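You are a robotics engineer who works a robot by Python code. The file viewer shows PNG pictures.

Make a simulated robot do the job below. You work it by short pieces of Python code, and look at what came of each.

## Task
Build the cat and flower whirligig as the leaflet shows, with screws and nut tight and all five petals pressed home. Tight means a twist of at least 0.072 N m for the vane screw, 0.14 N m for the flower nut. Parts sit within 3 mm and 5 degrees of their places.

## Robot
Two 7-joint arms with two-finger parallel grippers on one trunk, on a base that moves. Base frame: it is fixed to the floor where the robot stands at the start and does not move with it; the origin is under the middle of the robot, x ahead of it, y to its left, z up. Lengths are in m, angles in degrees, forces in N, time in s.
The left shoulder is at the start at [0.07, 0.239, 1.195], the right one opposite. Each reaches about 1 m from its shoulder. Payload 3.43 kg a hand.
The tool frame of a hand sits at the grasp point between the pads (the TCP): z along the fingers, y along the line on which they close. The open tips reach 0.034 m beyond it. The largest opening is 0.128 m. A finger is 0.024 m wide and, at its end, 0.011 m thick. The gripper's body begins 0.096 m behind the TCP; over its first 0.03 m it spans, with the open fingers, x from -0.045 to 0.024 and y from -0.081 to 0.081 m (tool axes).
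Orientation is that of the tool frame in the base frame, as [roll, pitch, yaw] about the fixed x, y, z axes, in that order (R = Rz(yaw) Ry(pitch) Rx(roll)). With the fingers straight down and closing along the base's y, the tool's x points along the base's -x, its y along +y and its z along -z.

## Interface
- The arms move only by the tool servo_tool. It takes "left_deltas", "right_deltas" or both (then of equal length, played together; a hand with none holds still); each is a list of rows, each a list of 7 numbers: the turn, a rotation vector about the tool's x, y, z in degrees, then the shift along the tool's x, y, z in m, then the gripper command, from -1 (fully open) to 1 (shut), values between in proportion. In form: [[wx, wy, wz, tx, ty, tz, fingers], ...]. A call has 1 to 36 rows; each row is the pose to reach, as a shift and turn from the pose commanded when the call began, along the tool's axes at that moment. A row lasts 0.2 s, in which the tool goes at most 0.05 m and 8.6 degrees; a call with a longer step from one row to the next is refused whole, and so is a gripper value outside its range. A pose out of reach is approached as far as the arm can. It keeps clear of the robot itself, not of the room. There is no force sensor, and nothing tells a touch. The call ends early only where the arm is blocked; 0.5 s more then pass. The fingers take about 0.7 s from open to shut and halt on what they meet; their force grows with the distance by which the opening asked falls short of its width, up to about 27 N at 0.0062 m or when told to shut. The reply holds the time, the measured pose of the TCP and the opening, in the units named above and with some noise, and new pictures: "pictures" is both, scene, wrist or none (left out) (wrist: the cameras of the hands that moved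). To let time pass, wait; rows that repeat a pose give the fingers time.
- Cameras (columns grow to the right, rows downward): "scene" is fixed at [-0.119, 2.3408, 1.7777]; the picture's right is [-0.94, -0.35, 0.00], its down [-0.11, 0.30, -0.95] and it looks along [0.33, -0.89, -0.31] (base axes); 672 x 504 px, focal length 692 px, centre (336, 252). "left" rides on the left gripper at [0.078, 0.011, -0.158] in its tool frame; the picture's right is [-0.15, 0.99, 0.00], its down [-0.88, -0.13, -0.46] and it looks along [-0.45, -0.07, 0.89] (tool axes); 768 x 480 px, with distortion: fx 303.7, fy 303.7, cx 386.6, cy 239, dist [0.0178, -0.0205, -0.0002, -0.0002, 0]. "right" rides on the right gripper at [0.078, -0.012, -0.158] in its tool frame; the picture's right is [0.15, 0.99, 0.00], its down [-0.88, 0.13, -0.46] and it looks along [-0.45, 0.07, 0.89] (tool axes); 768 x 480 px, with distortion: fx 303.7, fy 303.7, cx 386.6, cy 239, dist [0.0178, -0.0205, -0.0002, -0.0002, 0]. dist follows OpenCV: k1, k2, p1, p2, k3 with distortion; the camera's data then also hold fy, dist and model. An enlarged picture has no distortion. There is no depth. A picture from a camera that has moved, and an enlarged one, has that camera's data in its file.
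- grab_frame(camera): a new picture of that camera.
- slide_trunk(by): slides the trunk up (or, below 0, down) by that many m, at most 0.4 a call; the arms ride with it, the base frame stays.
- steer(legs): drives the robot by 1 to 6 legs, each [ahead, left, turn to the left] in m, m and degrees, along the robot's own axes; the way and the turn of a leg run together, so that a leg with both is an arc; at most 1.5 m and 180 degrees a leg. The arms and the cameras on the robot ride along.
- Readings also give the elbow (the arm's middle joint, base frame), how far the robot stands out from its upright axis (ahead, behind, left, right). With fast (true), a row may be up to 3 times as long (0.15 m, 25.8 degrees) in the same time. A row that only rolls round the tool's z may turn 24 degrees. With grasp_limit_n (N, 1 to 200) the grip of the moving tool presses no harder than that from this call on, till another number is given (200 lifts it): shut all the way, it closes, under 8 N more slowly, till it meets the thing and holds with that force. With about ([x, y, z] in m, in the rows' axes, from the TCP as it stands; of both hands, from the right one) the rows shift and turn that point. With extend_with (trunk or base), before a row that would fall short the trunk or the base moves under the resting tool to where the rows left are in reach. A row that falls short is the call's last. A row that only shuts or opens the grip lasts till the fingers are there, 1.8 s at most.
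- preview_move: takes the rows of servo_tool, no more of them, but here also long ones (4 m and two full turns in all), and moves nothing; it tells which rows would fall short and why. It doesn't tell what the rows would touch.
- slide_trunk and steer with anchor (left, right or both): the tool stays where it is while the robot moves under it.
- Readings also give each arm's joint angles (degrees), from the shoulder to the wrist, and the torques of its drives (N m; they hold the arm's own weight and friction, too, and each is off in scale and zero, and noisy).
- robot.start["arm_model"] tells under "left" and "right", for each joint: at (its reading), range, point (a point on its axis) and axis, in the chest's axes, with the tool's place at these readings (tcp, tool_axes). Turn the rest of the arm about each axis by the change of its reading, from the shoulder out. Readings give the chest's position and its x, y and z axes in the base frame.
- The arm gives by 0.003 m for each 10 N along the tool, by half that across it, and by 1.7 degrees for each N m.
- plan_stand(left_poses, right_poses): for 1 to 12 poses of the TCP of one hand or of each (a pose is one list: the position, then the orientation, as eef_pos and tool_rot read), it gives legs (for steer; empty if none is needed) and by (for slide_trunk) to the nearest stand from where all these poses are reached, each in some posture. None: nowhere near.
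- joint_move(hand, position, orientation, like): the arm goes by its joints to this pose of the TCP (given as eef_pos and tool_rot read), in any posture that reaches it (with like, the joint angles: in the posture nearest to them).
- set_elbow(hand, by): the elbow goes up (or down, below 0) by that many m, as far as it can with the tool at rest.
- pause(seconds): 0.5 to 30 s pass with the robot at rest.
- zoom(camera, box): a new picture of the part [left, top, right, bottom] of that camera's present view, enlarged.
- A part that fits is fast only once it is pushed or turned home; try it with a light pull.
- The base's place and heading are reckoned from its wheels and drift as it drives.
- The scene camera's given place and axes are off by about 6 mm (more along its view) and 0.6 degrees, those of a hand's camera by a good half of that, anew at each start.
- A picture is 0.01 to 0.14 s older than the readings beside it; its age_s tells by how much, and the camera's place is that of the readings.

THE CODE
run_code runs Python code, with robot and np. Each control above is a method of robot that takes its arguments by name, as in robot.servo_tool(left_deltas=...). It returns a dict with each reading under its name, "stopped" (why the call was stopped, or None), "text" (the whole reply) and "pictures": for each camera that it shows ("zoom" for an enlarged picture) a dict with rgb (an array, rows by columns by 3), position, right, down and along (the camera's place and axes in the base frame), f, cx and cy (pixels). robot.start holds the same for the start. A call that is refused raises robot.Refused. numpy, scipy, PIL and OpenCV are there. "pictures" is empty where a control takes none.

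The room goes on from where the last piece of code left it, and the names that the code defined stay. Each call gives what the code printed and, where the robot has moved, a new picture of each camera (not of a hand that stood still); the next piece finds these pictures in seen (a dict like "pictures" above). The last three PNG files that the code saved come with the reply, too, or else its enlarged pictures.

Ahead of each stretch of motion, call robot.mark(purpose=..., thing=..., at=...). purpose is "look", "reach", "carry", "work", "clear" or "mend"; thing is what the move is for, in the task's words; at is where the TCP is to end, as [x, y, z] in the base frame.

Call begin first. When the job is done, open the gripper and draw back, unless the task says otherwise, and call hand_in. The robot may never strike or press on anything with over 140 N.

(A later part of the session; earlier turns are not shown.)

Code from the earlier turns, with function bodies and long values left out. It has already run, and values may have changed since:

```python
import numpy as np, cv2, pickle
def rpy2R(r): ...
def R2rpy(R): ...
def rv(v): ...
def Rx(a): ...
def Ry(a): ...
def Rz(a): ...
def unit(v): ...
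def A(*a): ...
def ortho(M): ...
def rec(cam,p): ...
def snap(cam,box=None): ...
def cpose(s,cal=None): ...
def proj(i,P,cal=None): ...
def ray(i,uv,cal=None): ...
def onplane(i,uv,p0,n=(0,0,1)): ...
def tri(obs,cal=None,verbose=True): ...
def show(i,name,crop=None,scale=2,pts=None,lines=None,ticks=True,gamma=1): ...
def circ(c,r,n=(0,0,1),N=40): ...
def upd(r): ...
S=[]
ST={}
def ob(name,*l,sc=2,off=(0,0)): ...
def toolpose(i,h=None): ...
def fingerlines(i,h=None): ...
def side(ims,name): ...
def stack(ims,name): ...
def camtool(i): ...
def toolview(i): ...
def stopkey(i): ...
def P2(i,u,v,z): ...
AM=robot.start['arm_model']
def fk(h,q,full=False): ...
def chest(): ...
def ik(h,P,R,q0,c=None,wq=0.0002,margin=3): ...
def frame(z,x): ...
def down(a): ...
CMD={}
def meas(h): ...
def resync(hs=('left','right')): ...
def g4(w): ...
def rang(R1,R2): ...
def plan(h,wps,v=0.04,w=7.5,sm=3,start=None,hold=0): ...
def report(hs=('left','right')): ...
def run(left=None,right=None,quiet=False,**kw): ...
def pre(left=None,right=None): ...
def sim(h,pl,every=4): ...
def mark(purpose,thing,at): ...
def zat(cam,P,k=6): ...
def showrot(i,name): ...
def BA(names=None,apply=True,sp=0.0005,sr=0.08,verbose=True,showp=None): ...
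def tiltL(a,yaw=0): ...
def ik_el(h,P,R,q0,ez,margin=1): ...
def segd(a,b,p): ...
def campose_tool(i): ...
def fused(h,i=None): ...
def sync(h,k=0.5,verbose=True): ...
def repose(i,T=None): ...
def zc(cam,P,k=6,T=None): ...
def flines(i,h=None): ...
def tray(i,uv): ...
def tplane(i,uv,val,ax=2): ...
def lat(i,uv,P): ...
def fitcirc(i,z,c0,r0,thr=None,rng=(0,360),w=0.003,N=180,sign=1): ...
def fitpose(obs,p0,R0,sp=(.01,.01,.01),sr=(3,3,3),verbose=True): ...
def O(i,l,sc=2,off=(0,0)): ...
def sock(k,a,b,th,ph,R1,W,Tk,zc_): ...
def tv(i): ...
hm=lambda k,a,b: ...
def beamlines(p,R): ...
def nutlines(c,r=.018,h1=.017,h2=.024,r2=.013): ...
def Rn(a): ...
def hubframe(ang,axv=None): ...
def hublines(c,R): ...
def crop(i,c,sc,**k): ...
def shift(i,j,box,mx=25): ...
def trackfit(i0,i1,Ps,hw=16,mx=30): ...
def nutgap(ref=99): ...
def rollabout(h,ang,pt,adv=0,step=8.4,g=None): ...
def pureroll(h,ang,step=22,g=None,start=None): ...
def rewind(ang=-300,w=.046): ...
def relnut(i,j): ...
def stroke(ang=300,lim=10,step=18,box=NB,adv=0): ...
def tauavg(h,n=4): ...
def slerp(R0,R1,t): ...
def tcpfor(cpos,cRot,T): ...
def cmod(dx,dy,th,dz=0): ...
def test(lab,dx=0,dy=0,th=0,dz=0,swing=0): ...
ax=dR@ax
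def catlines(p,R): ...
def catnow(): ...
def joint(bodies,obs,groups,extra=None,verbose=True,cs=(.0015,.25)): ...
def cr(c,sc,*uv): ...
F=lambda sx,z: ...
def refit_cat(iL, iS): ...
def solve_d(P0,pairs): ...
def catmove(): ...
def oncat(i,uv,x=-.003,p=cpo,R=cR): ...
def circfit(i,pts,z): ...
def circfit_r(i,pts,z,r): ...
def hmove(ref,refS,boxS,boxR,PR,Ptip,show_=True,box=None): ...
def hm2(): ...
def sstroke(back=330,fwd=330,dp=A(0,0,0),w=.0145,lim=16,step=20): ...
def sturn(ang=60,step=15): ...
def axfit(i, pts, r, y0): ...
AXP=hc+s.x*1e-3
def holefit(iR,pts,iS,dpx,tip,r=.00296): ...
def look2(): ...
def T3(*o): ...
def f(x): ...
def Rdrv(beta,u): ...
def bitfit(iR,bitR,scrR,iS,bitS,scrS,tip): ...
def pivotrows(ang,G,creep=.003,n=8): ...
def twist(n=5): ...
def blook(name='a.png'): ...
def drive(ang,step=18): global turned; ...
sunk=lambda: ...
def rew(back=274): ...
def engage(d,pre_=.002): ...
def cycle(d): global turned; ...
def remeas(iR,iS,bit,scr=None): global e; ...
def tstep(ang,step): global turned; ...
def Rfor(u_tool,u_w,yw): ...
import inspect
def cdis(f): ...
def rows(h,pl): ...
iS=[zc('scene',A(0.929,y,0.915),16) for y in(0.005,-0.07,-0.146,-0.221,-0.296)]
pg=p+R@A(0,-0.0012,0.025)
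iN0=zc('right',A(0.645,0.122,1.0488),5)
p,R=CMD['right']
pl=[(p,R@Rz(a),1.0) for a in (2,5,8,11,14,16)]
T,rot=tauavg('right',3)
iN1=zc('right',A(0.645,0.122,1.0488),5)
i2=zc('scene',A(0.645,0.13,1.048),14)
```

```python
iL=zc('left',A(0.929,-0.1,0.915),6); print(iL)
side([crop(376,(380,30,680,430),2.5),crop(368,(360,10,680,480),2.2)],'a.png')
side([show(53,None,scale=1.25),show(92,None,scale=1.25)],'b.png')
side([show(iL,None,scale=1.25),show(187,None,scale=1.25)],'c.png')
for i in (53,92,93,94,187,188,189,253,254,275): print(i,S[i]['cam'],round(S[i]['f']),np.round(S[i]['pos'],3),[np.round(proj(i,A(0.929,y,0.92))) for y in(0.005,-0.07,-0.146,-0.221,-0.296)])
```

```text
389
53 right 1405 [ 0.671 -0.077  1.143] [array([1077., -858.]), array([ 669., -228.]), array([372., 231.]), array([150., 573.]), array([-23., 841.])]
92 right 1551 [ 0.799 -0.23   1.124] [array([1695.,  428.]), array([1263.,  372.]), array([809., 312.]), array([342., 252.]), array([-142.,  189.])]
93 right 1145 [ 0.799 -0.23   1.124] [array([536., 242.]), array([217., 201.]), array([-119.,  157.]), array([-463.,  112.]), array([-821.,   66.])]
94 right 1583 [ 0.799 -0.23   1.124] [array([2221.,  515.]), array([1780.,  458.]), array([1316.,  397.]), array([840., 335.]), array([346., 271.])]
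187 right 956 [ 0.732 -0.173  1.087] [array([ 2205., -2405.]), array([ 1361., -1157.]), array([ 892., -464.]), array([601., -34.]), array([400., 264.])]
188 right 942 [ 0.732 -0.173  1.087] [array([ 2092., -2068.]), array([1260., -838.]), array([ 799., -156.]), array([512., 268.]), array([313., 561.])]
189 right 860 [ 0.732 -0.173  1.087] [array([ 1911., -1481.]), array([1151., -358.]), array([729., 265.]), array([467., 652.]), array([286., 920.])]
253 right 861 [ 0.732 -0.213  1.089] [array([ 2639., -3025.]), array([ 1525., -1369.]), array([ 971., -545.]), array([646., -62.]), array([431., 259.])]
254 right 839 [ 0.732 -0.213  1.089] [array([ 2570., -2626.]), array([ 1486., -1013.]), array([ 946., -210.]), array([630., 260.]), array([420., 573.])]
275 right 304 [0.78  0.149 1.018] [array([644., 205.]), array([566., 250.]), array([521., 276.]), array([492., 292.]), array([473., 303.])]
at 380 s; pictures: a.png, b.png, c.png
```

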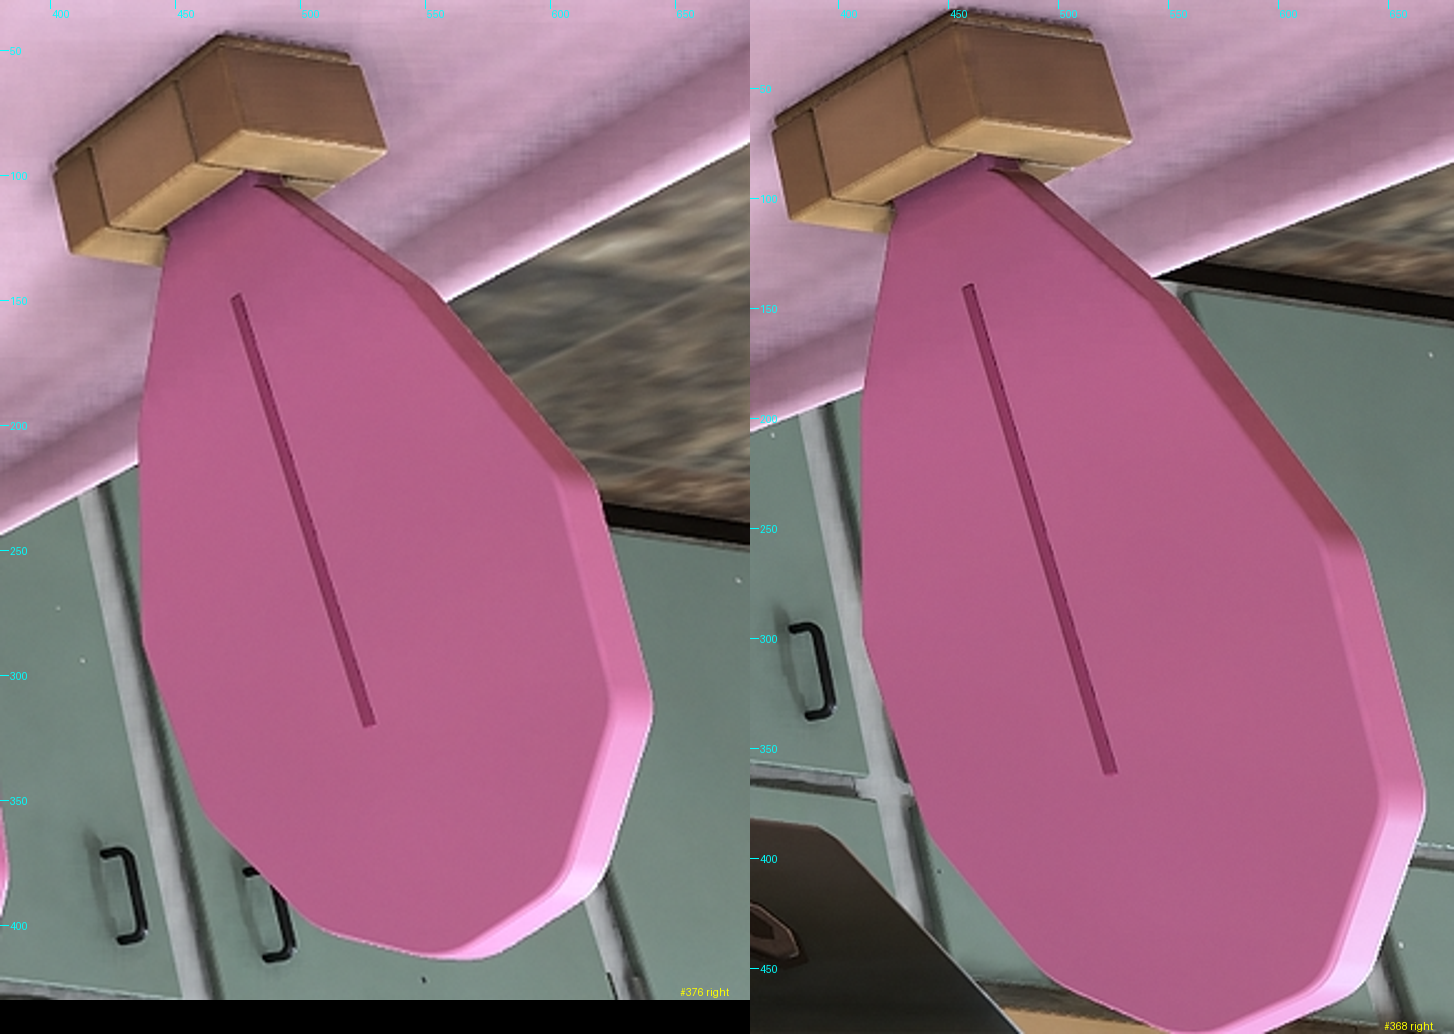

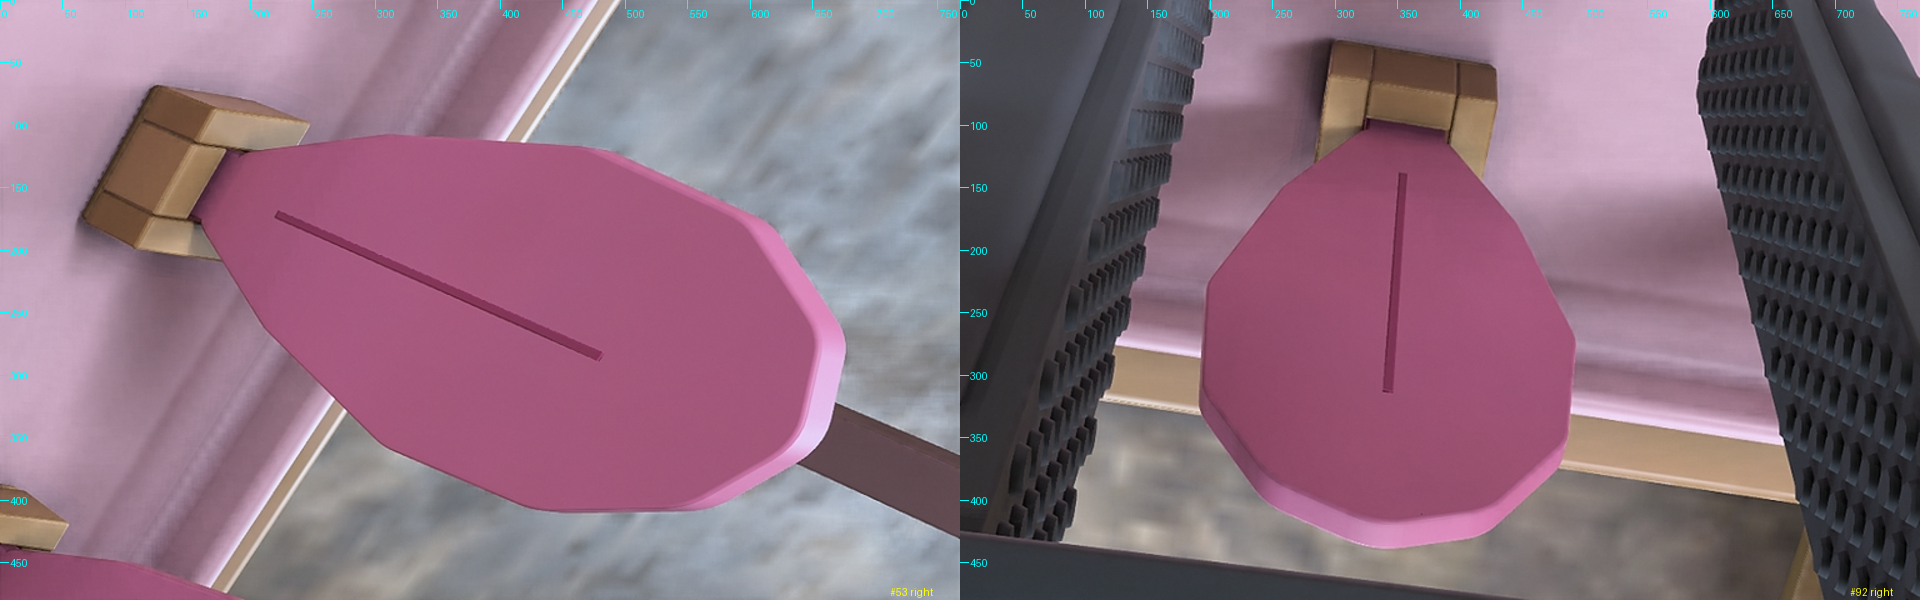

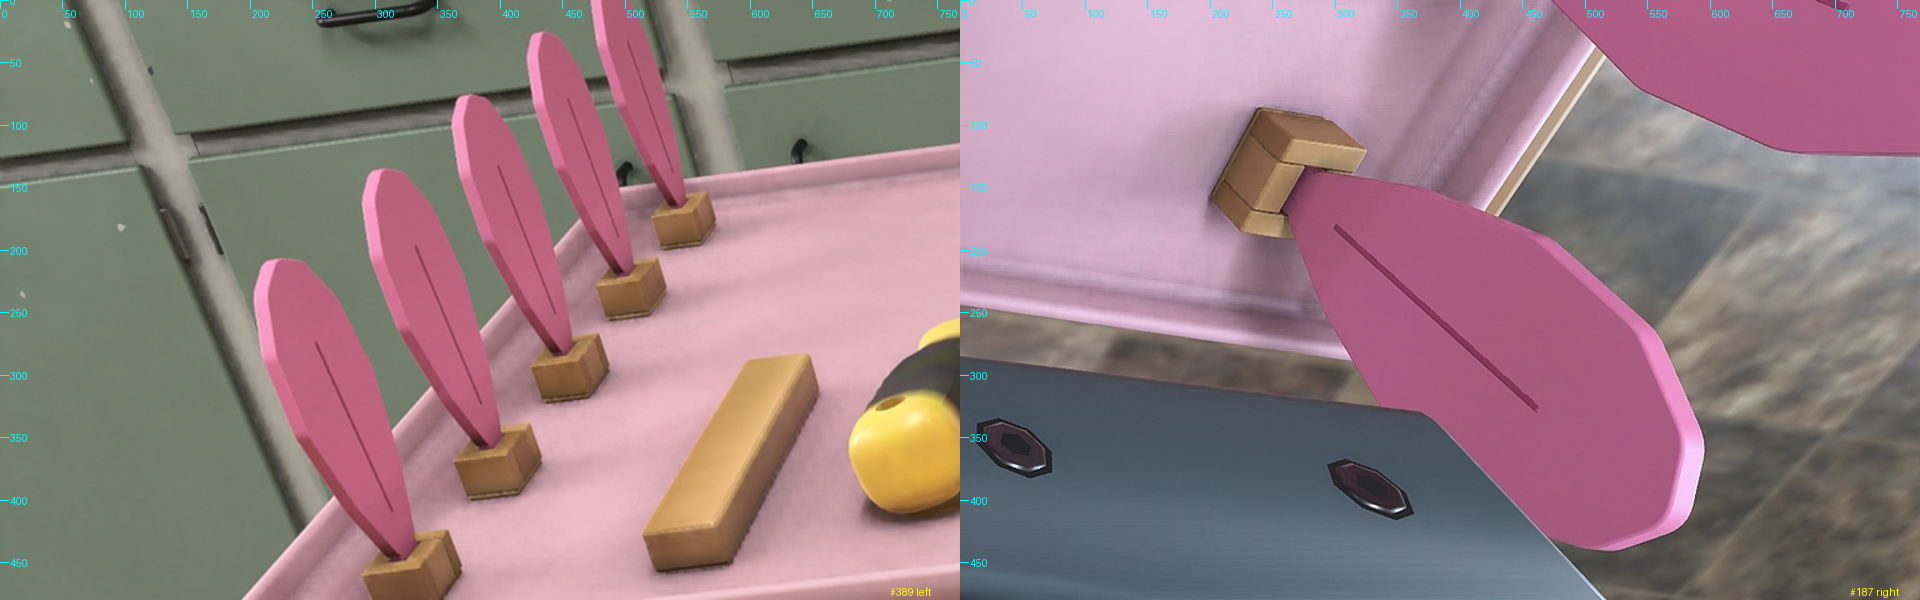

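```python
side([show(93,None,scale=1.25),show(94,None,scale=1.25)],'a.png')
side([show(188,None,scale=1.25),show(189,None,scale=1.25)],'b.png')
side([show(253,None,scale=1.25),show(254,None,scale=1.25)],'c.png')
```

```text
at 380 s; pictures: a.png, b.png, c.png
```

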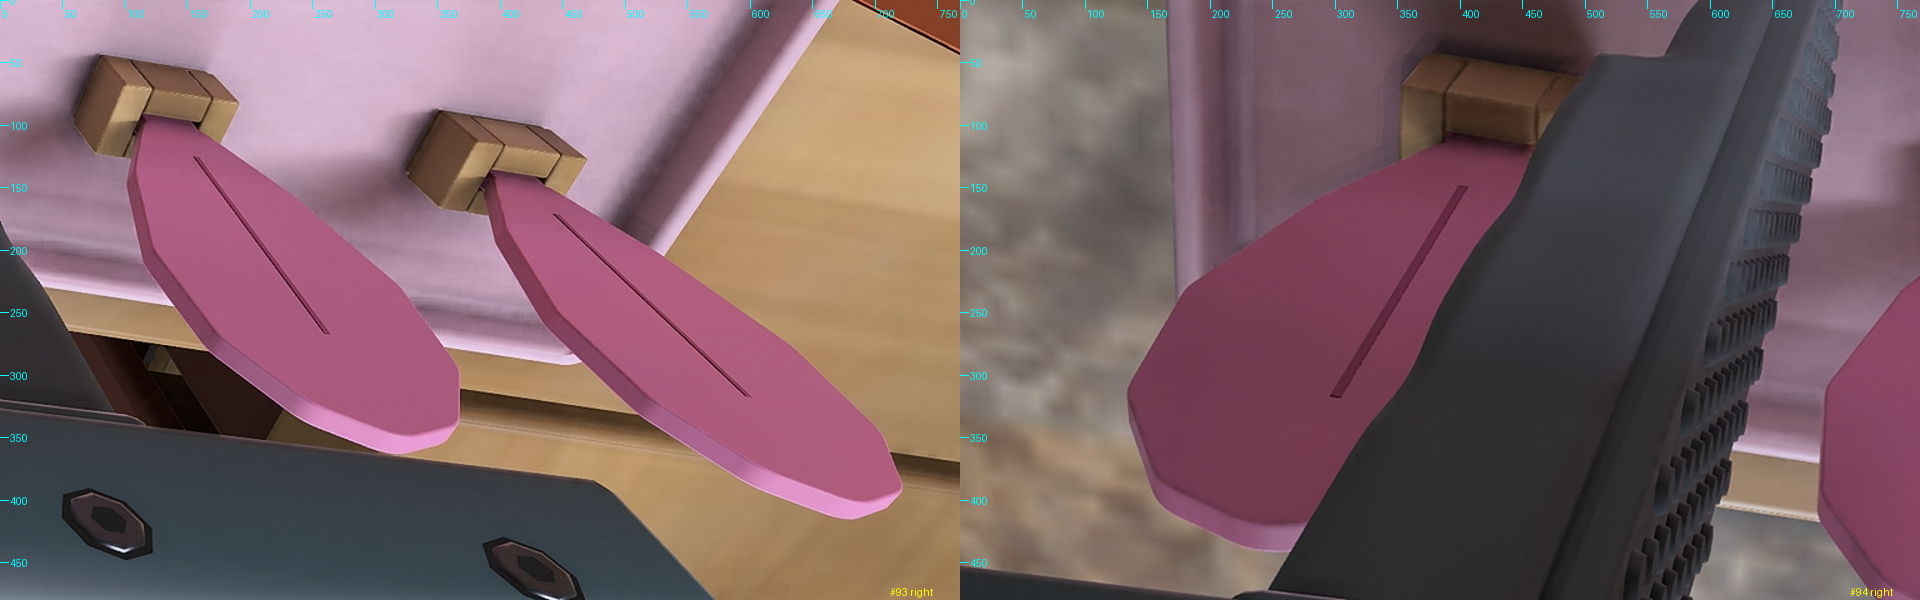

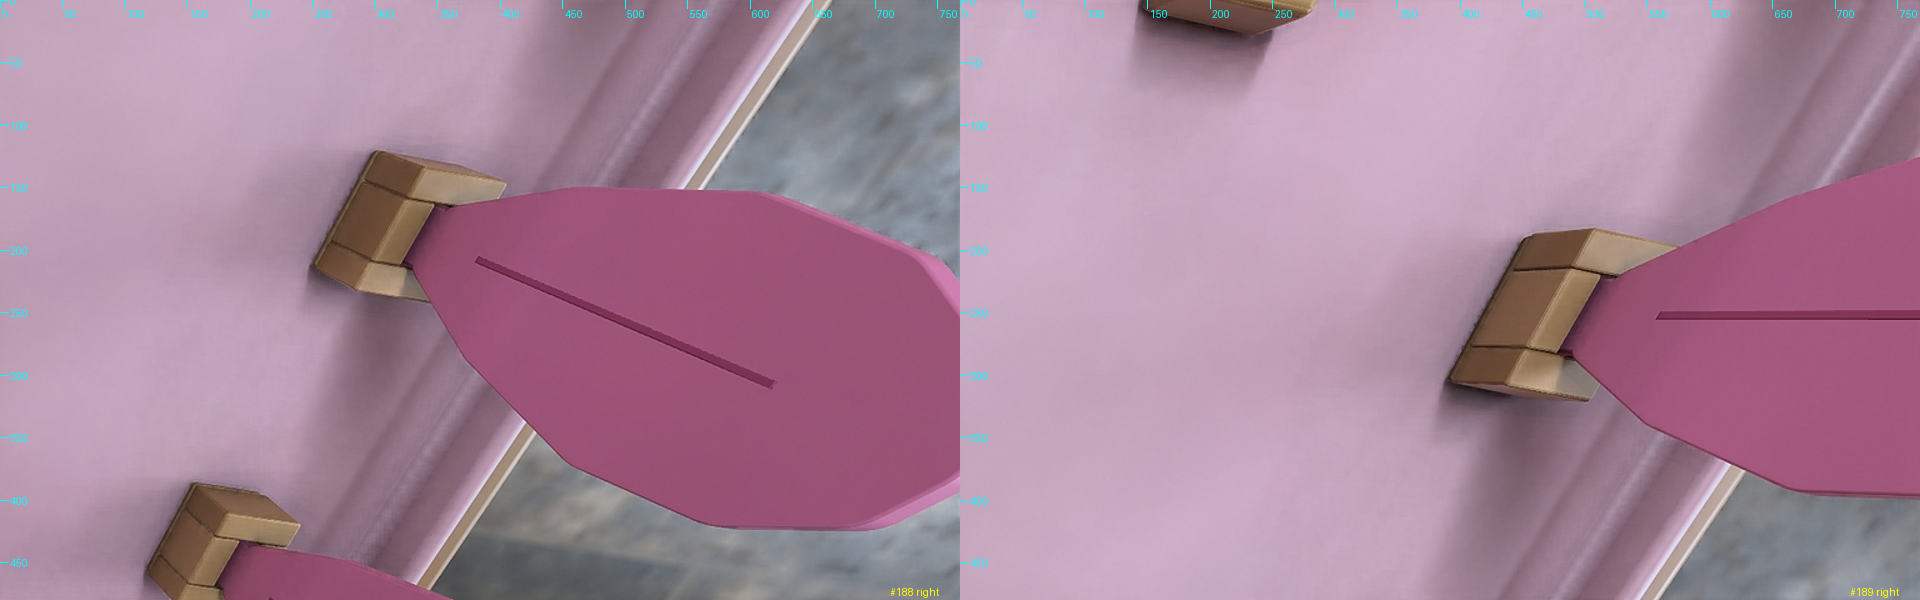

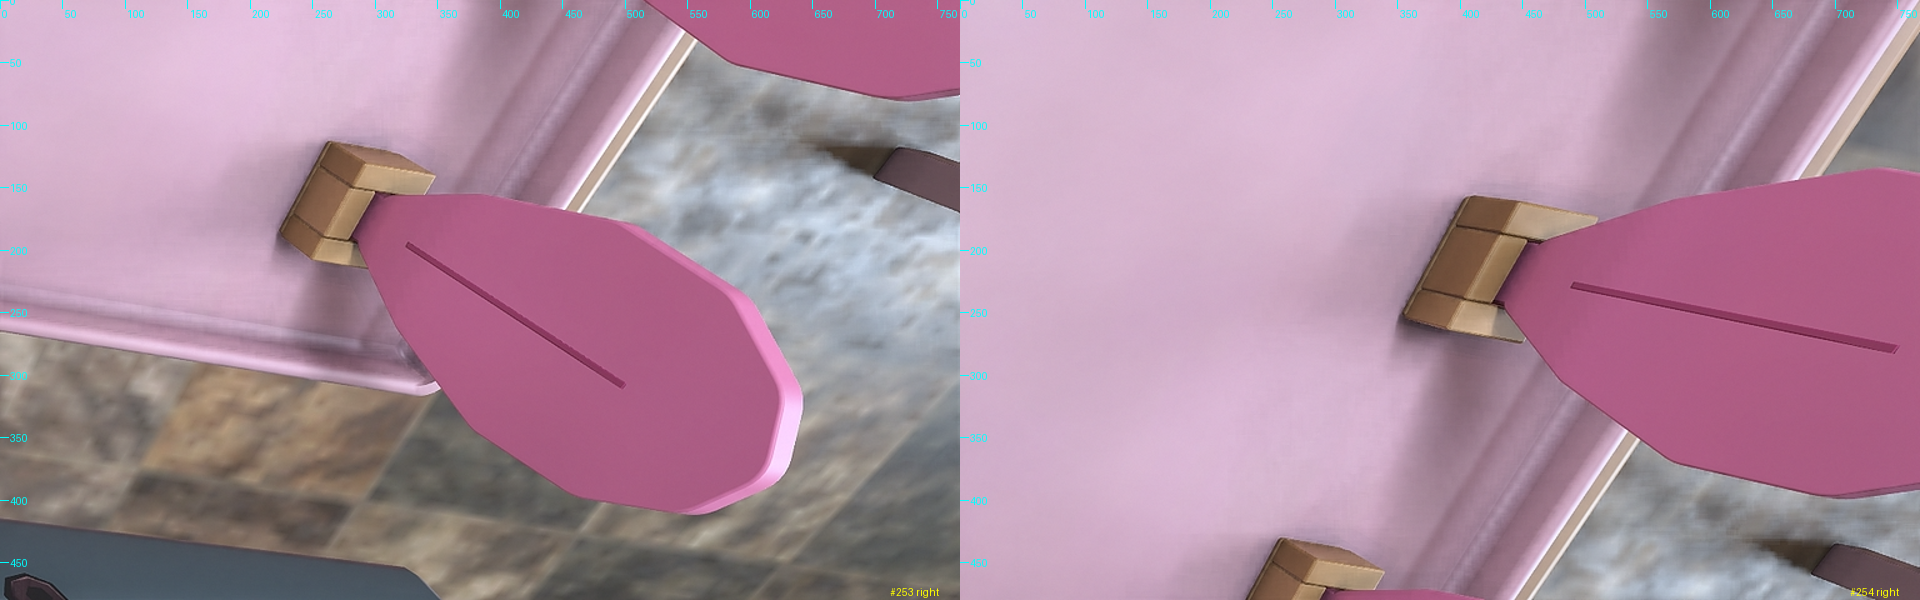

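```python
def PO(i,b,l,sc=1.25,off=(0,0),ox=0): return [(i,((u-ox)/sc+off[0],v/sc+off[1]),b,m) for u,v,m in l]
mb=(0,-0.002,0); mt=lambda E:A(0,-0.002,-E['L'])
def oc(k,s): return (lambda E:A(s*E.get('w%d'%k,0),-0.002,-E['h%d'%k]))
ob=[]
ob+=PO(376,'p1',[(237,295,mb),(369,726,mt),(256,185,oc(0,1)),(403,289,oc(1,1)),(557,483,oc(2,1)),(609,706,oc(3,1)),(563,871,oc(4,1)),(455,952,oc(5,1)),(322,930,oc(4,-1)),(207,815,oc(3,-1)),(142,637,oc(2,-1)),(139,420,oc(1,-1)),(167,238,oc(0,-1))],2.5,(380,30))
ob+=PO(368,'p1',[(968,285,mb),(1110,773,mt)],2.2,(360,10),750)
ob+=PO(389,'p1',[(391,511,mb),(316,342,mt)])+PO(389,'p2',[(481,404,mb),(416,245,mt)])+PO(389,'p3',[(555,315,mb),(498,165,mt)])+PO(389,'p4',[(616,238,mb),(569,98,mt)])+PO(389,'p5',[(674,173,mb),(628,40,mt)])
ob+=PO(93,'p1',[(555,214,mb),(749,397,mt)])+PO(93,'p2',[(196,157,mb),(327,333,mt)])
ob+=PO(376,'p2',[(381,312,mb),(409,473,mt)])+PO(377,'p2',[(1544,119,mb),(1585,346,mt)],ox=960)+PO(377,'p3',[(1374,221,mb),(1394,402,mt)],ox=960)
ob+=PO(53,'p3',[(276,214,mb),(602,357,mt),(246,153,oc(0,1)),(388,135,oc(1,1)),(597,150,oc(2,1)),(745,222,oc(3,1)),(815,340,oc(4,1)),(797,436,oc(5,1)),(690,504,oc(4,-1)),(538,509,oc(3,-1)),(387,446,oc(2,-1)),(266,327,oc(1,-1)),(201,222,oc(0,-1))])
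ob+=PO(189,'p3',[(1658,316,mb)],ox=960)
ob+=PO(92,'p4',[(1403,173,mb),(1388,392,mt)],ox=960)+PO(188,'p4',[(477,260,mb),(774,385,mt),(452,207,oc(0,1)),(573,187,oc(1,1)),(762,193,oc(2,1)),(412,267,oc(0,-1)),(465,358,oc(1,-1)),(567,462,oc(2,-1)),(710,525,oc(3,-1))])+PO(254,'p4',[(1572,285,mb),(1897,350,mt)],ox=960)
ob+=PO(187,'p5',[(1335,226,mb),(1538,409,mt)],ox=960)+PO(94,'p5',[(1463,186,mb),(1336,397,mt)],ox=960)+PO(253,'p5',[(407,244,mb),(624,386,mt)])
ob+=PO(380,'p1',[(204,487,mb),(184,209,mt)],1.45,(200,0))+PO(382,'p3',[(1004,497,mb),(986,225,mt)],1.45,(200,0),782)+PO(381,'p2',[(578,221,mt)],1.45,(200,0),391)
grp={376:'a',377:'a',368:'b',389:'L',93:'c',92:'c',94:'c',53:'d',187:'e',188:'e',189:'e',253:'f',254:'f',380:'S',381:'S',382:'S'}
bod={'p%d'%(k+1):(A(0.93,y,0.892),down(88.5),(.01,.01,.01),(4,4,2)) for k,y in enumerate((0.005,-0.07,-0.146,-0.221,-0.296))}
ex={'L':(0.05,0.01),'w0':(0.006,.003),'h0':(-0.012,.01),'w1':(0.014,.005),'h1':(0.006,.01),'w2':(0.02,.005),'h2':(0.028,.01),'w3':(0.021,.005),'h3':(0.048,.01),'w4':(0.012,.005),'h4':(0.064,.01),'h5':(0.07,.01)}
PB,PG,PE=joint(bod,ob,grp,ex)
```

```text
p1 [0.9319 0.004  0.8919] d mm [ 1.93 -0.99 -0.14] deg [-0.08  2.63 -0.89]
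p2 [ 0.9299 -0.0707  0.892 ] d mm [-0.14 -0.73 -0.02] deg [0.3  2.29 0.  ]
p3 [ 0.9277 -0.1457  0.892 ] d mm [-2.27  0.34  0.04] deg [-0.07  2.17 -0.27]
p4 [ 0.9256 -0.22    0.8923] d mm [-4.45  1.03  0.34] deg [ 0.16  2.08 -0.14]
p5 [ 0.9233 -0.2944  0.8927] d mm [-6.68  1.61  0.7 ] deg [-0.18  2.   -0.  ]
  cam L [-0.62 -0.53  0.28  0.03 -0.6   0.1 ]
  cam S [ 0.23 -0.21  0.6  -0.02  0.07  0.01]
  cam a [ 1.69  0.73 -1.52 -0.44  0.4  -0.14]
  cam b [ 0.13 -0.11 -0.66  0.03  0.04  0.  ]
  cam c [-0.07 -0.61  0.29 -0.07  0.03  0.06]
  cam d [-1.16 -0.1  -0.02 -0.   -0.07 -0.05]
  cam e [-0.77  0.82  0.6  -0.1  -0.04  0.18]
  cam f [ 0.29  0.01  0.42 -0.04 -0.02 -0.02]
  extra {'L': 0.04992, 'w0': 0.00597, 'h0': -0.0105, 'w1': 0.01562, 'h1': 0.0084, 'w2': 0.02252, 'h2': 0.0337, 'w3': 0.02016, 'h3': 0.05428, 'w4': 0.0112, 'h4': 0.06766, 'h5': 0.07239}
  res px [-0.3 -0.6  2.1 -1.1  0.8 -0.6 -2.2 -2.4  1.2 -0.8  2.2  0.1 -2.   3.4 -2.8  0.2 -0.3 -3.3  0.8 -0.8  0.7  2.8 -0.3  1.6 -0.3  2.3 -0.  -0.1 -0.
  0.1  0.9 -0.  -1.2 -0.1 -0.1 -0.1 -0.5  0.3  0.4 -0.7  0.4  0.8  1.9 -0.  -0.5  0.3 -1.1 -0.8 -0.   0.4 -0.1 -0.5  0.1  0.4 -0.2 -0.2  0.1  0.2
 -0.2  0.3  0.3  0.3  0.2 -0.8 -0.1  0.2 -0.1 -0.4  0.3  0.1  1.9 -0.8  1.2 -0.6 -1.6  0.3 -0.2  0.  -4.4 -0.9  2.3  1.9  2.5 -1.6 -1.3  3.8 -0.9
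 -2.2 -0.9 -1.7 -0.3  0.3  0.3  0.3  1.2  1.  -0.2 -0.1 -0.1  0.3  0.1 -0.2  0.2 -1.5 -0.5 -0.1 -2.7  0.1  1.   0.1  0.9  0.6  0.5  0.9  0.4 -0.1
  2.2  1.8 -1.5 -1.4  0.5 -0.3 -0.4  0.  -0.1 -0.4 -0.3  0.2 -0.  -0.   0.1 -0.1 -0.4  0.1  0.3  0.1 -0.1  0.5 -0.2  0.3 -1.1 -0.8  0.7  0.1  0.7
 -0.1]
  rel sd [0.2  0.27 0.15 0.25 0.22 2.02]
at 380 s; pictures: none, as the robot has not moved
```

```python
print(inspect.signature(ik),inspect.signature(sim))
cdis(sim); print(); cdis(ik)
print(ST['right_joint angles']); print([ (j['range']) for j in robot.start['arm_model']['right']['joints']] if 'joints' in robot.start['arm_model']['right'] else robot.start['arm_model']['right'])
# holder top height
print(tri([(376,(380+241/2.5,30+130/2.5)),(368,(360+(981-750)/2.2,10+119/2.2)),(93,(533/1.25*0+586/1.25*0+ (586/1.25),158/1.25))]))
```

```text
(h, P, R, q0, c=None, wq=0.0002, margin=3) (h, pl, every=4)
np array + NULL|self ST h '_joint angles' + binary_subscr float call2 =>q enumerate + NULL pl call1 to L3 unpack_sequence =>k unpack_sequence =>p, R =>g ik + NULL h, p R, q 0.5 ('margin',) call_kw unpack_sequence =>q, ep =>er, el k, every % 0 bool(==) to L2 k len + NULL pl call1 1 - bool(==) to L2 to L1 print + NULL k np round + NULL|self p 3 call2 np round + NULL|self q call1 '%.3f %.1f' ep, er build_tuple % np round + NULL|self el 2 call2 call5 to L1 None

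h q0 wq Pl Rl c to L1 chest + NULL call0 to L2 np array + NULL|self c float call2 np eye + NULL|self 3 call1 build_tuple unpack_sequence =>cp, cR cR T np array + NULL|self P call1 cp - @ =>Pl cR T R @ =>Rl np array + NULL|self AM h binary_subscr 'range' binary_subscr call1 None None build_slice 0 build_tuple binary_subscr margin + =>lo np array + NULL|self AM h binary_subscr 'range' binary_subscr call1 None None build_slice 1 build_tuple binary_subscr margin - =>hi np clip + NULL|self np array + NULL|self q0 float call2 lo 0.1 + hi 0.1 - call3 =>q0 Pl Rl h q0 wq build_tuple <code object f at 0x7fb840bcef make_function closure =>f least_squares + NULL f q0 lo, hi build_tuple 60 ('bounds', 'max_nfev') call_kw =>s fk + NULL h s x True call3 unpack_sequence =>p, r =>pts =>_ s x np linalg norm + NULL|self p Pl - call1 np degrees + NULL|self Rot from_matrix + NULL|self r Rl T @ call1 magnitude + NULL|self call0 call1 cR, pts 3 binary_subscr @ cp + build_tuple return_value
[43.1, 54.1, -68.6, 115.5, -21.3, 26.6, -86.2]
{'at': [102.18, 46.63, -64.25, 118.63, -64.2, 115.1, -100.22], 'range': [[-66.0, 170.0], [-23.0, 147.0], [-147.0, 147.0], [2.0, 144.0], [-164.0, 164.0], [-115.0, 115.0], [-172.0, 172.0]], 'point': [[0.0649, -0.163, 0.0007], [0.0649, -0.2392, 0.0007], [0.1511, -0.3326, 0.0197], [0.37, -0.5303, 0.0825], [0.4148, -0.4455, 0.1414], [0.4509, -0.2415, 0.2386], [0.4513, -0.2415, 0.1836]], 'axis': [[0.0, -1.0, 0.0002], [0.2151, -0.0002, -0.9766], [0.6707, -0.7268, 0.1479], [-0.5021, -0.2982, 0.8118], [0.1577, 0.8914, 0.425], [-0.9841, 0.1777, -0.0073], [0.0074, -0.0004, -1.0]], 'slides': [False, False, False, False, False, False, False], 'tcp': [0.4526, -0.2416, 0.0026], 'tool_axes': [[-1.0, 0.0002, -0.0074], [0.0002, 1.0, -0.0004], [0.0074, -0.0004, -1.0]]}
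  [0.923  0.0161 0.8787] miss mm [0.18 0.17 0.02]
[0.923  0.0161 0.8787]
at 380 s; pictures: none, as the robot has not moved
```

```python
TL=0.0225  # tang end below the midrib's lower end
PW=[(0.0056,0),(0.0056,0.012),(0.006,0.012)]+[(PE['w%d'%k],PE['h%d'%k]+TL) for k in range(1,5)]+[(0,PE['h5']+TL)]
def petlines(p,R,both=True):
    "p tang end centre, R petal frame (z toward the tang end)"
    o=[(w,h) for w,h in PW]+[(-w,h) for w,h in PW[-2::-1]]+[PW[0]]
    L=[[p+R@A(w,s*0.002,-h) for w,h in o] for s in ((-1,1) if both else (-1,))]
    L+=[[p+R@A(0,s*0.002,-TL),p+R@A(0,s*0.002,-TL-0.05)] for s in ((-1,1) if both else (-1,))]
    return L
HC=AXP+ax*0.0101   # hub centre
def sockframe(th,c=None):
    c=HC if c is None else c
    H=hubframe(th); ph=np.radians(35.2); x=H@A(0,-np.cos(ph),-np.sin(ph)); R=frame(-H[:,0],x)
    return c+H[:,0]*0.0288,R
def gripT(lam,hh=0.065,zt=0.012):
    Rt=Ry(lam); return (A(0,0,zt)+Rt@A(0,0,hh),Rt)   # petal pose in the tool frame
print(sockframe(0), np.degrees(np.arctan2(sockframe(0)[1][1,0],sockframe(0)[1][0,0])))
PT0={k:(PB['p%d'%k][0]+PB['p%d'%k][1]@A(0,0,TL)) for k in range(1,6)}
print(PT0)
q0=A(90,30,-105,95,-90,85,-10)
for lam in (0,15):
    T=gripT(lam); print('lam',lam)
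    for k in (1,3,5):
        p,R=tcpfor(PT0[k],down(88.5),T); q,ep,er,el=ik('right',p,R,q0); print(' pick',k,np.round(p,3),np.round(q),round(ep,4),round(er,1),np.round(el,2))
    for flip in (0,180):
      for th in (-72,-36,0,36,72):
        m,Rs=sockframe(th); p,R=tcpfor(m,Rs@Rz(flip),T); q,ep,er,el=ik('right',p,R,q0+A(0,0,0,0,0,0,-40 if flip==0 else 120)); print(' sock',flip,th,np.round(p,3),np.round(q),round(ep,4),round(er,1),np.round(el,2))
```

```text
(array([0.6449, 0.1494, 1.0776]), array([[ 0.8157,  0.5785,  0.    ],
       [ 0.5785, -0.8157, -0.003 ],
       [-0.0017,  0.0025, -1.    ]])) 35.343649111070256
{1: array([0.9309, 0.004 , 0.8694]), 2: array([ 0.929 , -0.0706,  0.8695]), 3: array([ 0.9269, -0.1457,  0.8696]), 4: array([ 0.9247, -0.2199,  0.8699]), 5: array([ 0.9225, -0.2945,  0.8702])}
lam 0
 pick 1 [0.931 0.004 0.946] [  85.   20. -100.   54.  -87.   78.  -48.] 0.0 0.0 [ 0.66 -0.18  1.25]
 pick 3 [ 0.927 -0.146  0.947] [  85.   34. -100.   59.  -87.   77.  -57.] 0.0 0.0 [ 0.63 -0.29  1.26]
 pick 5 [ 0.923 -0.294  0.947] [ 85.  43. -99.  52. -85.  77. -74.] 0.0 0.0 [ 0.6  -0.35  1.25]
 sock 0 -72 [0.544 0.149 1.081] [ 112.  -20. -124.  141. -119.  112.  137.] 0.025 8.7 [0.59 0.09 1.42]
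 sock 0 -36 [0.583 0.149 1.134] [  97.    9.  -89.  139. -110.  112.   96.] 0.0 0.0 [ 0.66 -0.11  1.34]
 sock 0 0 [0.645 0.15  1.155] [ 113.   19. -103.  110.  -71.   78.   57.] 0.0 0.0 [ 0.63 -0.18  1.45]
 sock 0 36 [0.707 0.15  1.134] [ 102.   12. -106.   70.  -43.   99.   26.] 0.0 0.0 [ 0.66 -0.13  1.37]
 sock 0 72 [0.746 0.15  1.081] [  97.   -1. -144.   43.   -1.  112.    2.] 0.0274 11.8 [ 0.66 -0.04  1.32]
 sock 180 -72 [0.544 0.149 1.081] [ -44.  -20.  -27.  141. -161.   11.   96.] 0.0438 27.1 [-0.03  0.02  0.99]
 sock 180 -36 [0.583 0.149 1.134] [ 158.  -20. -138.  139.   68.  -31.  126.] 0.0 0.0 [0.39 0.07 1.65]
 sock 180 0 [0.645 0.15  1.155] [ 139.    5. -144.  104.  -15.   48.  169.] 0.016 24.9 [ 0.54 -0.1   1.6 ]
 sock 180 36 [0.707 0.15  1.134] [ 117.    1. -144.   67.  -11.   89.  169.] 0.0085 13.4 [ 0.63 -0.06  1.46]
 sock 180 72 [0.746 0.15  1.081] [  98.   -2. -144.   43.   -4.  112.  169.] 0.0281 16.8 [ 0.66 -0.04  1.32]
lam 15
 pick 1 [0.931 0.007 0.946] [  86.   11. -106.   47.  -92.   85.  -46.] 0.0 0.0 [ 0.66 -0.12  1.26]
 pick 3 [ 0.927 -0.143  0.946] [  88.   27. -108.   58.  -93.   82.  -51.] 0.0 0.0 [ 0.65 -0.24  1.27]
 pick 5 [ 0.923 -0.291  0.947] [  88.   39. -109.   56.  -94.   79.  -63.] 0.0 0.0 [ 0.61 -0.32  1.27]
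 sock 0 -72 [0.545 0.151 1.084] [ 111.  -20. -119.  140. -109.  112.  138.] 0.0 0.0 [0.59 0.1  1.42]
 sock 0 -36 [0.585 0.151 1.136] [107.   9. -95. 129. -93.  99.  92.] 0.0 0.0 [ 0.65 -0.11  1.41]
 sock 0 0 [0.647 0.151 1.154] [ 115.   12. -110.   97.  -55.   85.   46.] 0.0 0.0 [ 0.63 -0.13  1.46]
 sock 0 36 [0.709 0.152 1.133] [ 103.    0. -122.   53.  -29.  112.   14.] 0.0 0.0 [ 0.65 -0.05  1.37]
 sock 0 72 [0.746 0.151 1.079] [  97.   -1. -144.   48.   -0.  112.    2.] 0.0511 22.4 [ 0.66 -0.04  1.32]
 sock 180 -72 [0.544 0.147 1.079] [ -41.  -20.  -27.  141. -161.   13.   96.] 0.0234 14.4 [-0.02  0.02  0.97]
 sock 180 -36 [0.581 0.148 1.133] [ 152.  -20. -134.  141.   59.  -48.  136.] 0.0211 6.4 [0.42 0.07 1.63]
 sock 180 0 [0.642 0.148 1.154] [ 141.   11. -144.  114.  -15.   30.  169.] 0.0222 25.5 [ 0.53 -0.15  1.6 ]
 sock 180 36 [0.705 0.148 1.136] [ 123.    7. -144.   83.   -9.   68.  169.] 0.0065 13.9 [ 0.61 -0.11  1.5 ]
 sock 180 72 [0.744 0.148 1.084] [  97.   -2. -144.   38.   -3.  112.  169.] 0.01 12.0 [ 0.66 -0.04  1.32]
at 380 s; pictures: none, as the robot has not moved
```

```python
RG=np.array(AM['right']['range'])
def marg(q): return float(np.min(np.r_[q-RG[:,0],RG[:,1]-q]))
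def best(p,R,seeds,h='right'):
    b=None
    for s in seeds:
        for m in (25,15,8,1):
            q,ep,er,el=ik(h,p,R,s,margin=m)
            if ep<0.001 and er<0.3: break
        ok=ep<0.001 and er<0.3; sc=marg(q) if ok else -1000*ep-er
        if b is None or sc>b[0]: b=(sc,q,el)
    return b
seeds=[A(90,30,-105,95,-90,85,j) for j in(-120,0,120)]+[A(50,55,-70,110,-25,35,j) for j in(-100,60)]
import time; t0=time.time()
for flip in (0,180):
  for lam in (15,30,45,60):
    T=gripT(lam); out=[]
    for k in (1,5):
        p,R=tcpfor(PT0[k],down(88.5)@Rz(flip),T); b=best(p,R,seeds); out.append('pick%d %.0f J7 %.0f'%(k,b[0],b[1][6]))
    for th in (-72,-36,0,36,72):
        m,Rs=sockframe(th); p,R=tcpfor(m-Rs[:,2]*0.008,Rs@Rz(flip),T); b=best(p,R,seeds); out.append('%d: %.0f J7 %.0f'%(th,b[0],b[1][6]))
    print(flip,lam,' | '.join(out),round(time.time()-t0))
```

```text
0 15 pick1 30 J7 -46 | pick5 36 J7 -63 | -72: 1 J7 138 | -36: 15 J7 92 | 0: 25 J7 38 | 36: 2 J7 14 | 72: -75 J7 2 9
0 30 pick1 23 J7 -48 | pick5 30 J7 -55 | -72: 8 J7 -52 | -36: 25 J7 77 | 0: 16 J7 26 | 36: -27 J7 1 | 72: -109 J7 4 19
0 45 pick1 -7 J7 -58 | pick5 25 J7 -50 | -72: 14 J7 117 | -36: 25 J7 71 | 0: 12 J7 21 | 36: -61 J7 1 | 72: -142 J7 31 35
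0 60 pick1 -24 J7 -56 | pick5 18 J7 -49 | -72: 17 J7 -72 | -36: 15 J7 65 | 0: -8 J7 14 | 36: -96 J7 2 | 72: -118 J7 163 52
180 15 pick1 44 J7 126 | pick5 41 J7 92 | -72: -9 J7 -1 | -36: -22 J7 101 | 0: 22 J7 -111 | 36: 25 J7 -143 | 72: -7 J7 -171 64
180 30 pick1 49 J7 116 | pick5 25 J7 79 | -72: 1 J7 13 | -36: -51 J7 116 | 0: 10 J7 82 | 36: 35 J7 -133 | 72: 15 J7 -156 77
180 45 pick1 51 J7 98 | pick5 -12 J7 67 | -72: 7 J7 38 | -36: -63 J7 -24 | 0: -2 J7 147 | 36: 32 J7 -122 | 72: 27 J7 -143 91
180 60 pick1 43 J7 84 | pick5 -29 J7 65 | -72: 14 J7 -107 | -36: -43 J7 -37 | 0: -36 J7 73 | 36: 20 J7 -109 | 72: 40 J7 -132 104
at 380 s; pictures: none, as the robot has not moved
```

```python
RPK=down(88.35)
def pickpose(k,lam): return tcpfor(PT0[k]+A(0.0002,0,0),RPK,gripT(lam))
lam=25; pk,Rk=pickpose(1,lam); print(pk,Rk)
p0,R0=CMD['right']; go=g4(0.048); gp=g4(0.024)
plA=[(p0,R0,go)]*2+plan('right',[dict(p=p0-ax*0.032,R=R0,g=go,v=0.02)],start=(p0,R0,go))
p1=plA[-1][0]
plB=plan('right',[dict(p=p1+A(0.02,-0.015,0.005),R=slerp(R0,Rk,0.1),g=go),dict(p=A(0.80,0.04,1.06),R=slerp(R0,Rk,0.65),g=gp),dict(p=pk-Rk[:,2]*0.085,R=Rk,g=gp),dict(p=pk-Rk[:,2]*0.05,R=Rk,g=gp,v=0.02),dict(p=pk-Rk[:,2]*0.012,R=Rk,g=gp,v=0.015)],start=(p1,R0,go))
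sim('right',plA+plB,3); pre(None,plA+plB)
```

```text
[0.9312 0.0091 0.9453] [[ 0.0261  0.9996 -0.0122]
 [ 0.9059 -0.0288 -0.4224]
 [-0.4226  0.     -0.9063]]
0 [0.644 0.1   1.048] [ 43.  54. -69. 115. -21.  27. -86.] 0.000 0.0 [ 0.47 -0.42  1.1 ]
3 [0.644 0.09  1.049] [ 43.  55. -68. 114. -20.  29. -86.] 0.000 0.0 [ 0.46 -0.43  1.1 ]
6 [0.644 0.068 1.049] [ 41.  57. -66. 114. -19.  31. -87.] 0.000 0.0 [ 0.45 -0.44  1.11]
9 [0.665 0.056 1.053] [ 56.  60. -77. 114. -30.  31. -73.] 0.000 0.0 [ 0.48 -0.45  1.16]
12 [0.71  0.049 1.056] [ 80.  56. -94. 110. -51.  38. -46.] 0.000 0.0 [ 0.53 -0.42  1.24]
15 [0.758 0.044 1.058] [  95.   46. -103.  101.  -63.   53.  -32.] 0.000 0.0 [ 0.59 -0.36  1.31]
18 [0.81  0.041 1.056] [ 102.   32. -110.   88.  -69.   68.  -29.] 0.000 0.0 [ 0.63 -0.28  1.36]
21 [0.882 0.043 1.037] [ 101.   14. -117.   64.  -73.   82.  -36.] 0.000 0.0 [ 0.66 -0.15  1.36]
24 [0.93  0.037 1.007] [  94.    0. -124.   39.  -78.   90.  -47.] 0.000 0.0 [ 0.66 -0.05  1.3 ]
27 [0.932 0.018 0.965] [  91.    1. -125.   38.  -80.   86.  -47.] 0.000 0.0 [ 0.66 -0.05  1.28]
29 [0.931 0.014 0.956] [  90.    2. -125.   38.  -80.   86.  -47.] 0.000 0.0 [ 0.66 -0.06  1.27]
30 rows: every row is in reach
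at 380 s; pictures: scene
```

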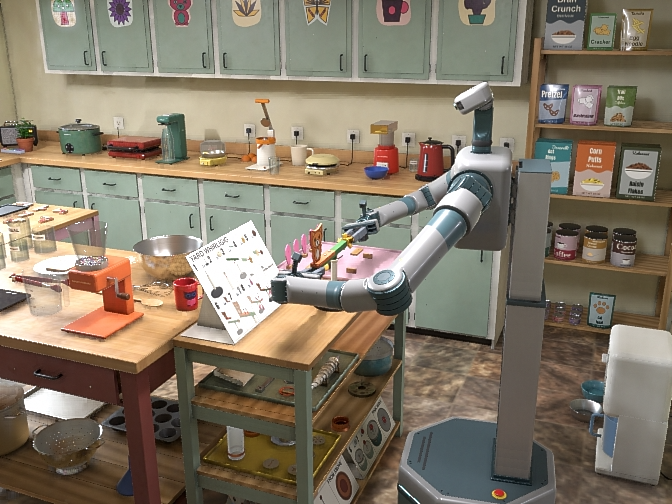

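```python
mark('clear','flower nut',p1); run(None,plA,quiet=True)
mark('reach','first petal',pk); run(None,plB,quiet=True)
print(meas('right')[0],ST['right_joint angles'],ST['right_finger_gap'])
i1=zc('right',PT0[1]+A(0,0,0.04),3); i2=zc('scene',PT0[1]+A(0,0,0.05),14)
L=petlines(PT0[1],PB['p1'][1])
side([show(i1,None,scale=1.3,lines=L),show(i2,None,scale=1.3,lines=L)],'a.png'); print(i1,i2)
```

```text
[0.9311 0.0158 0.9556] [91.3, 2.9, -124.9, 41.7, -80.5, 85.4, -45.1] 0.0254
390 391
at 387 s; pictures: scene, right, left, a.png
```

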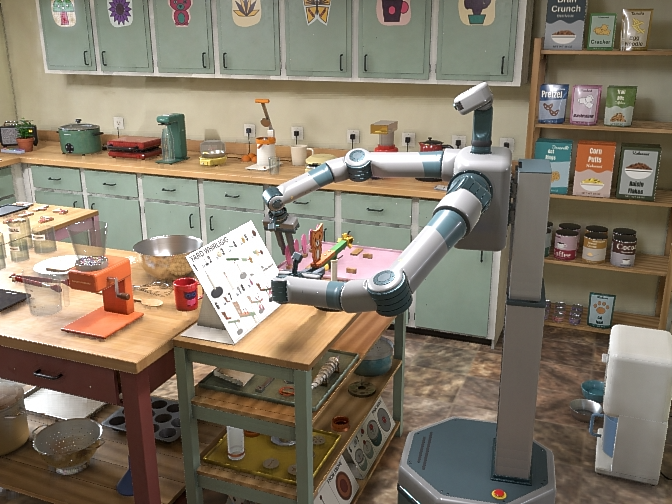

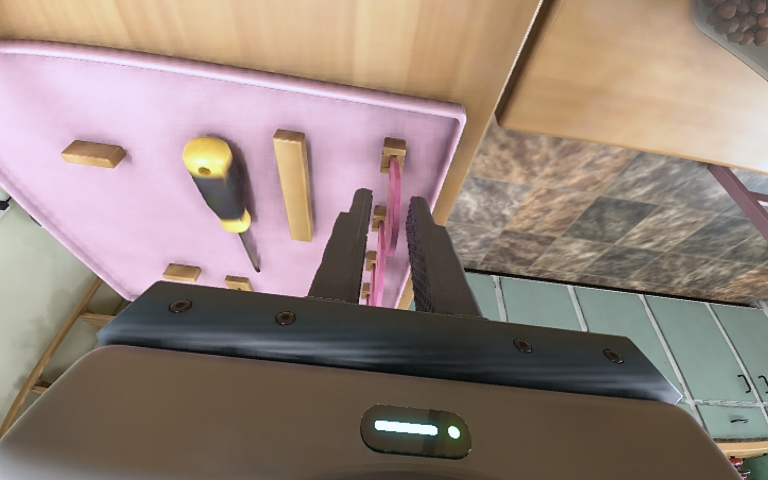

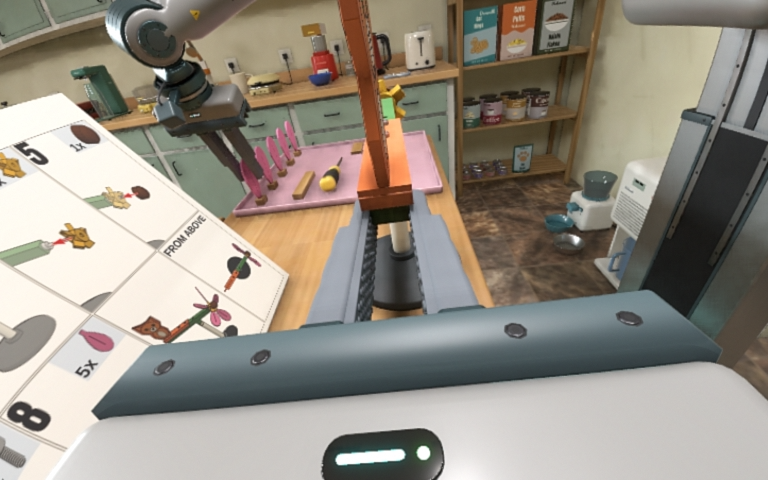

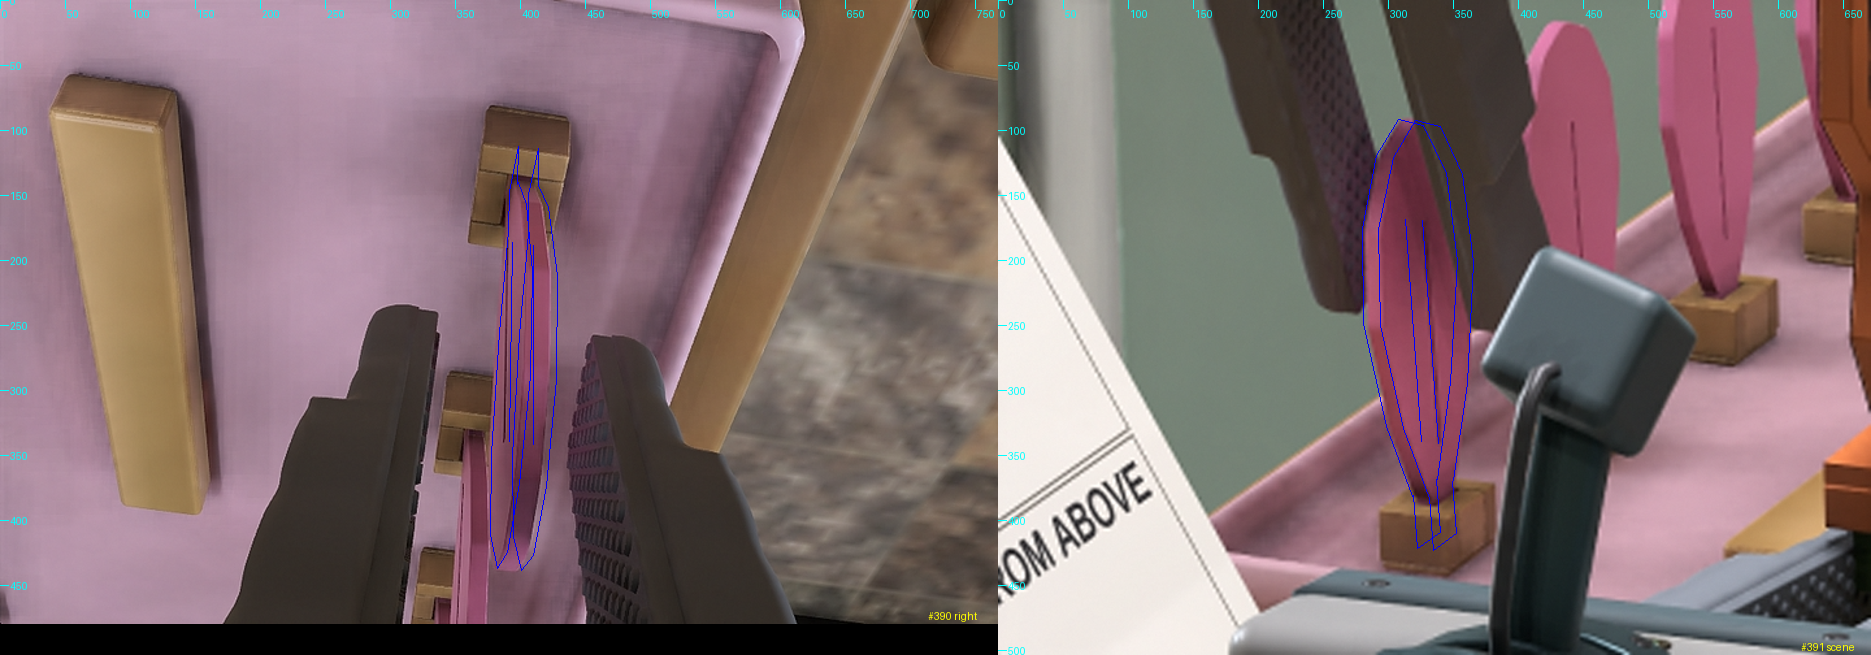

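```python
i3=zc('right',PT0[1]+A(0,0,0.025),6); print(i3)
crop(i3,(250,20,520,400),3).save('a.png')
print(S[i3]['T'])
```

```text
392
(array([0.9314, 0.0141, 0.9561]), array([[ 0.0261,  0.9996, -0.0122],
       [ 0.9059, -0.0288, -0.4224],
       [-0.4226,  0.    , -0.9063]]))
at 387 s; pictures: a.png
```

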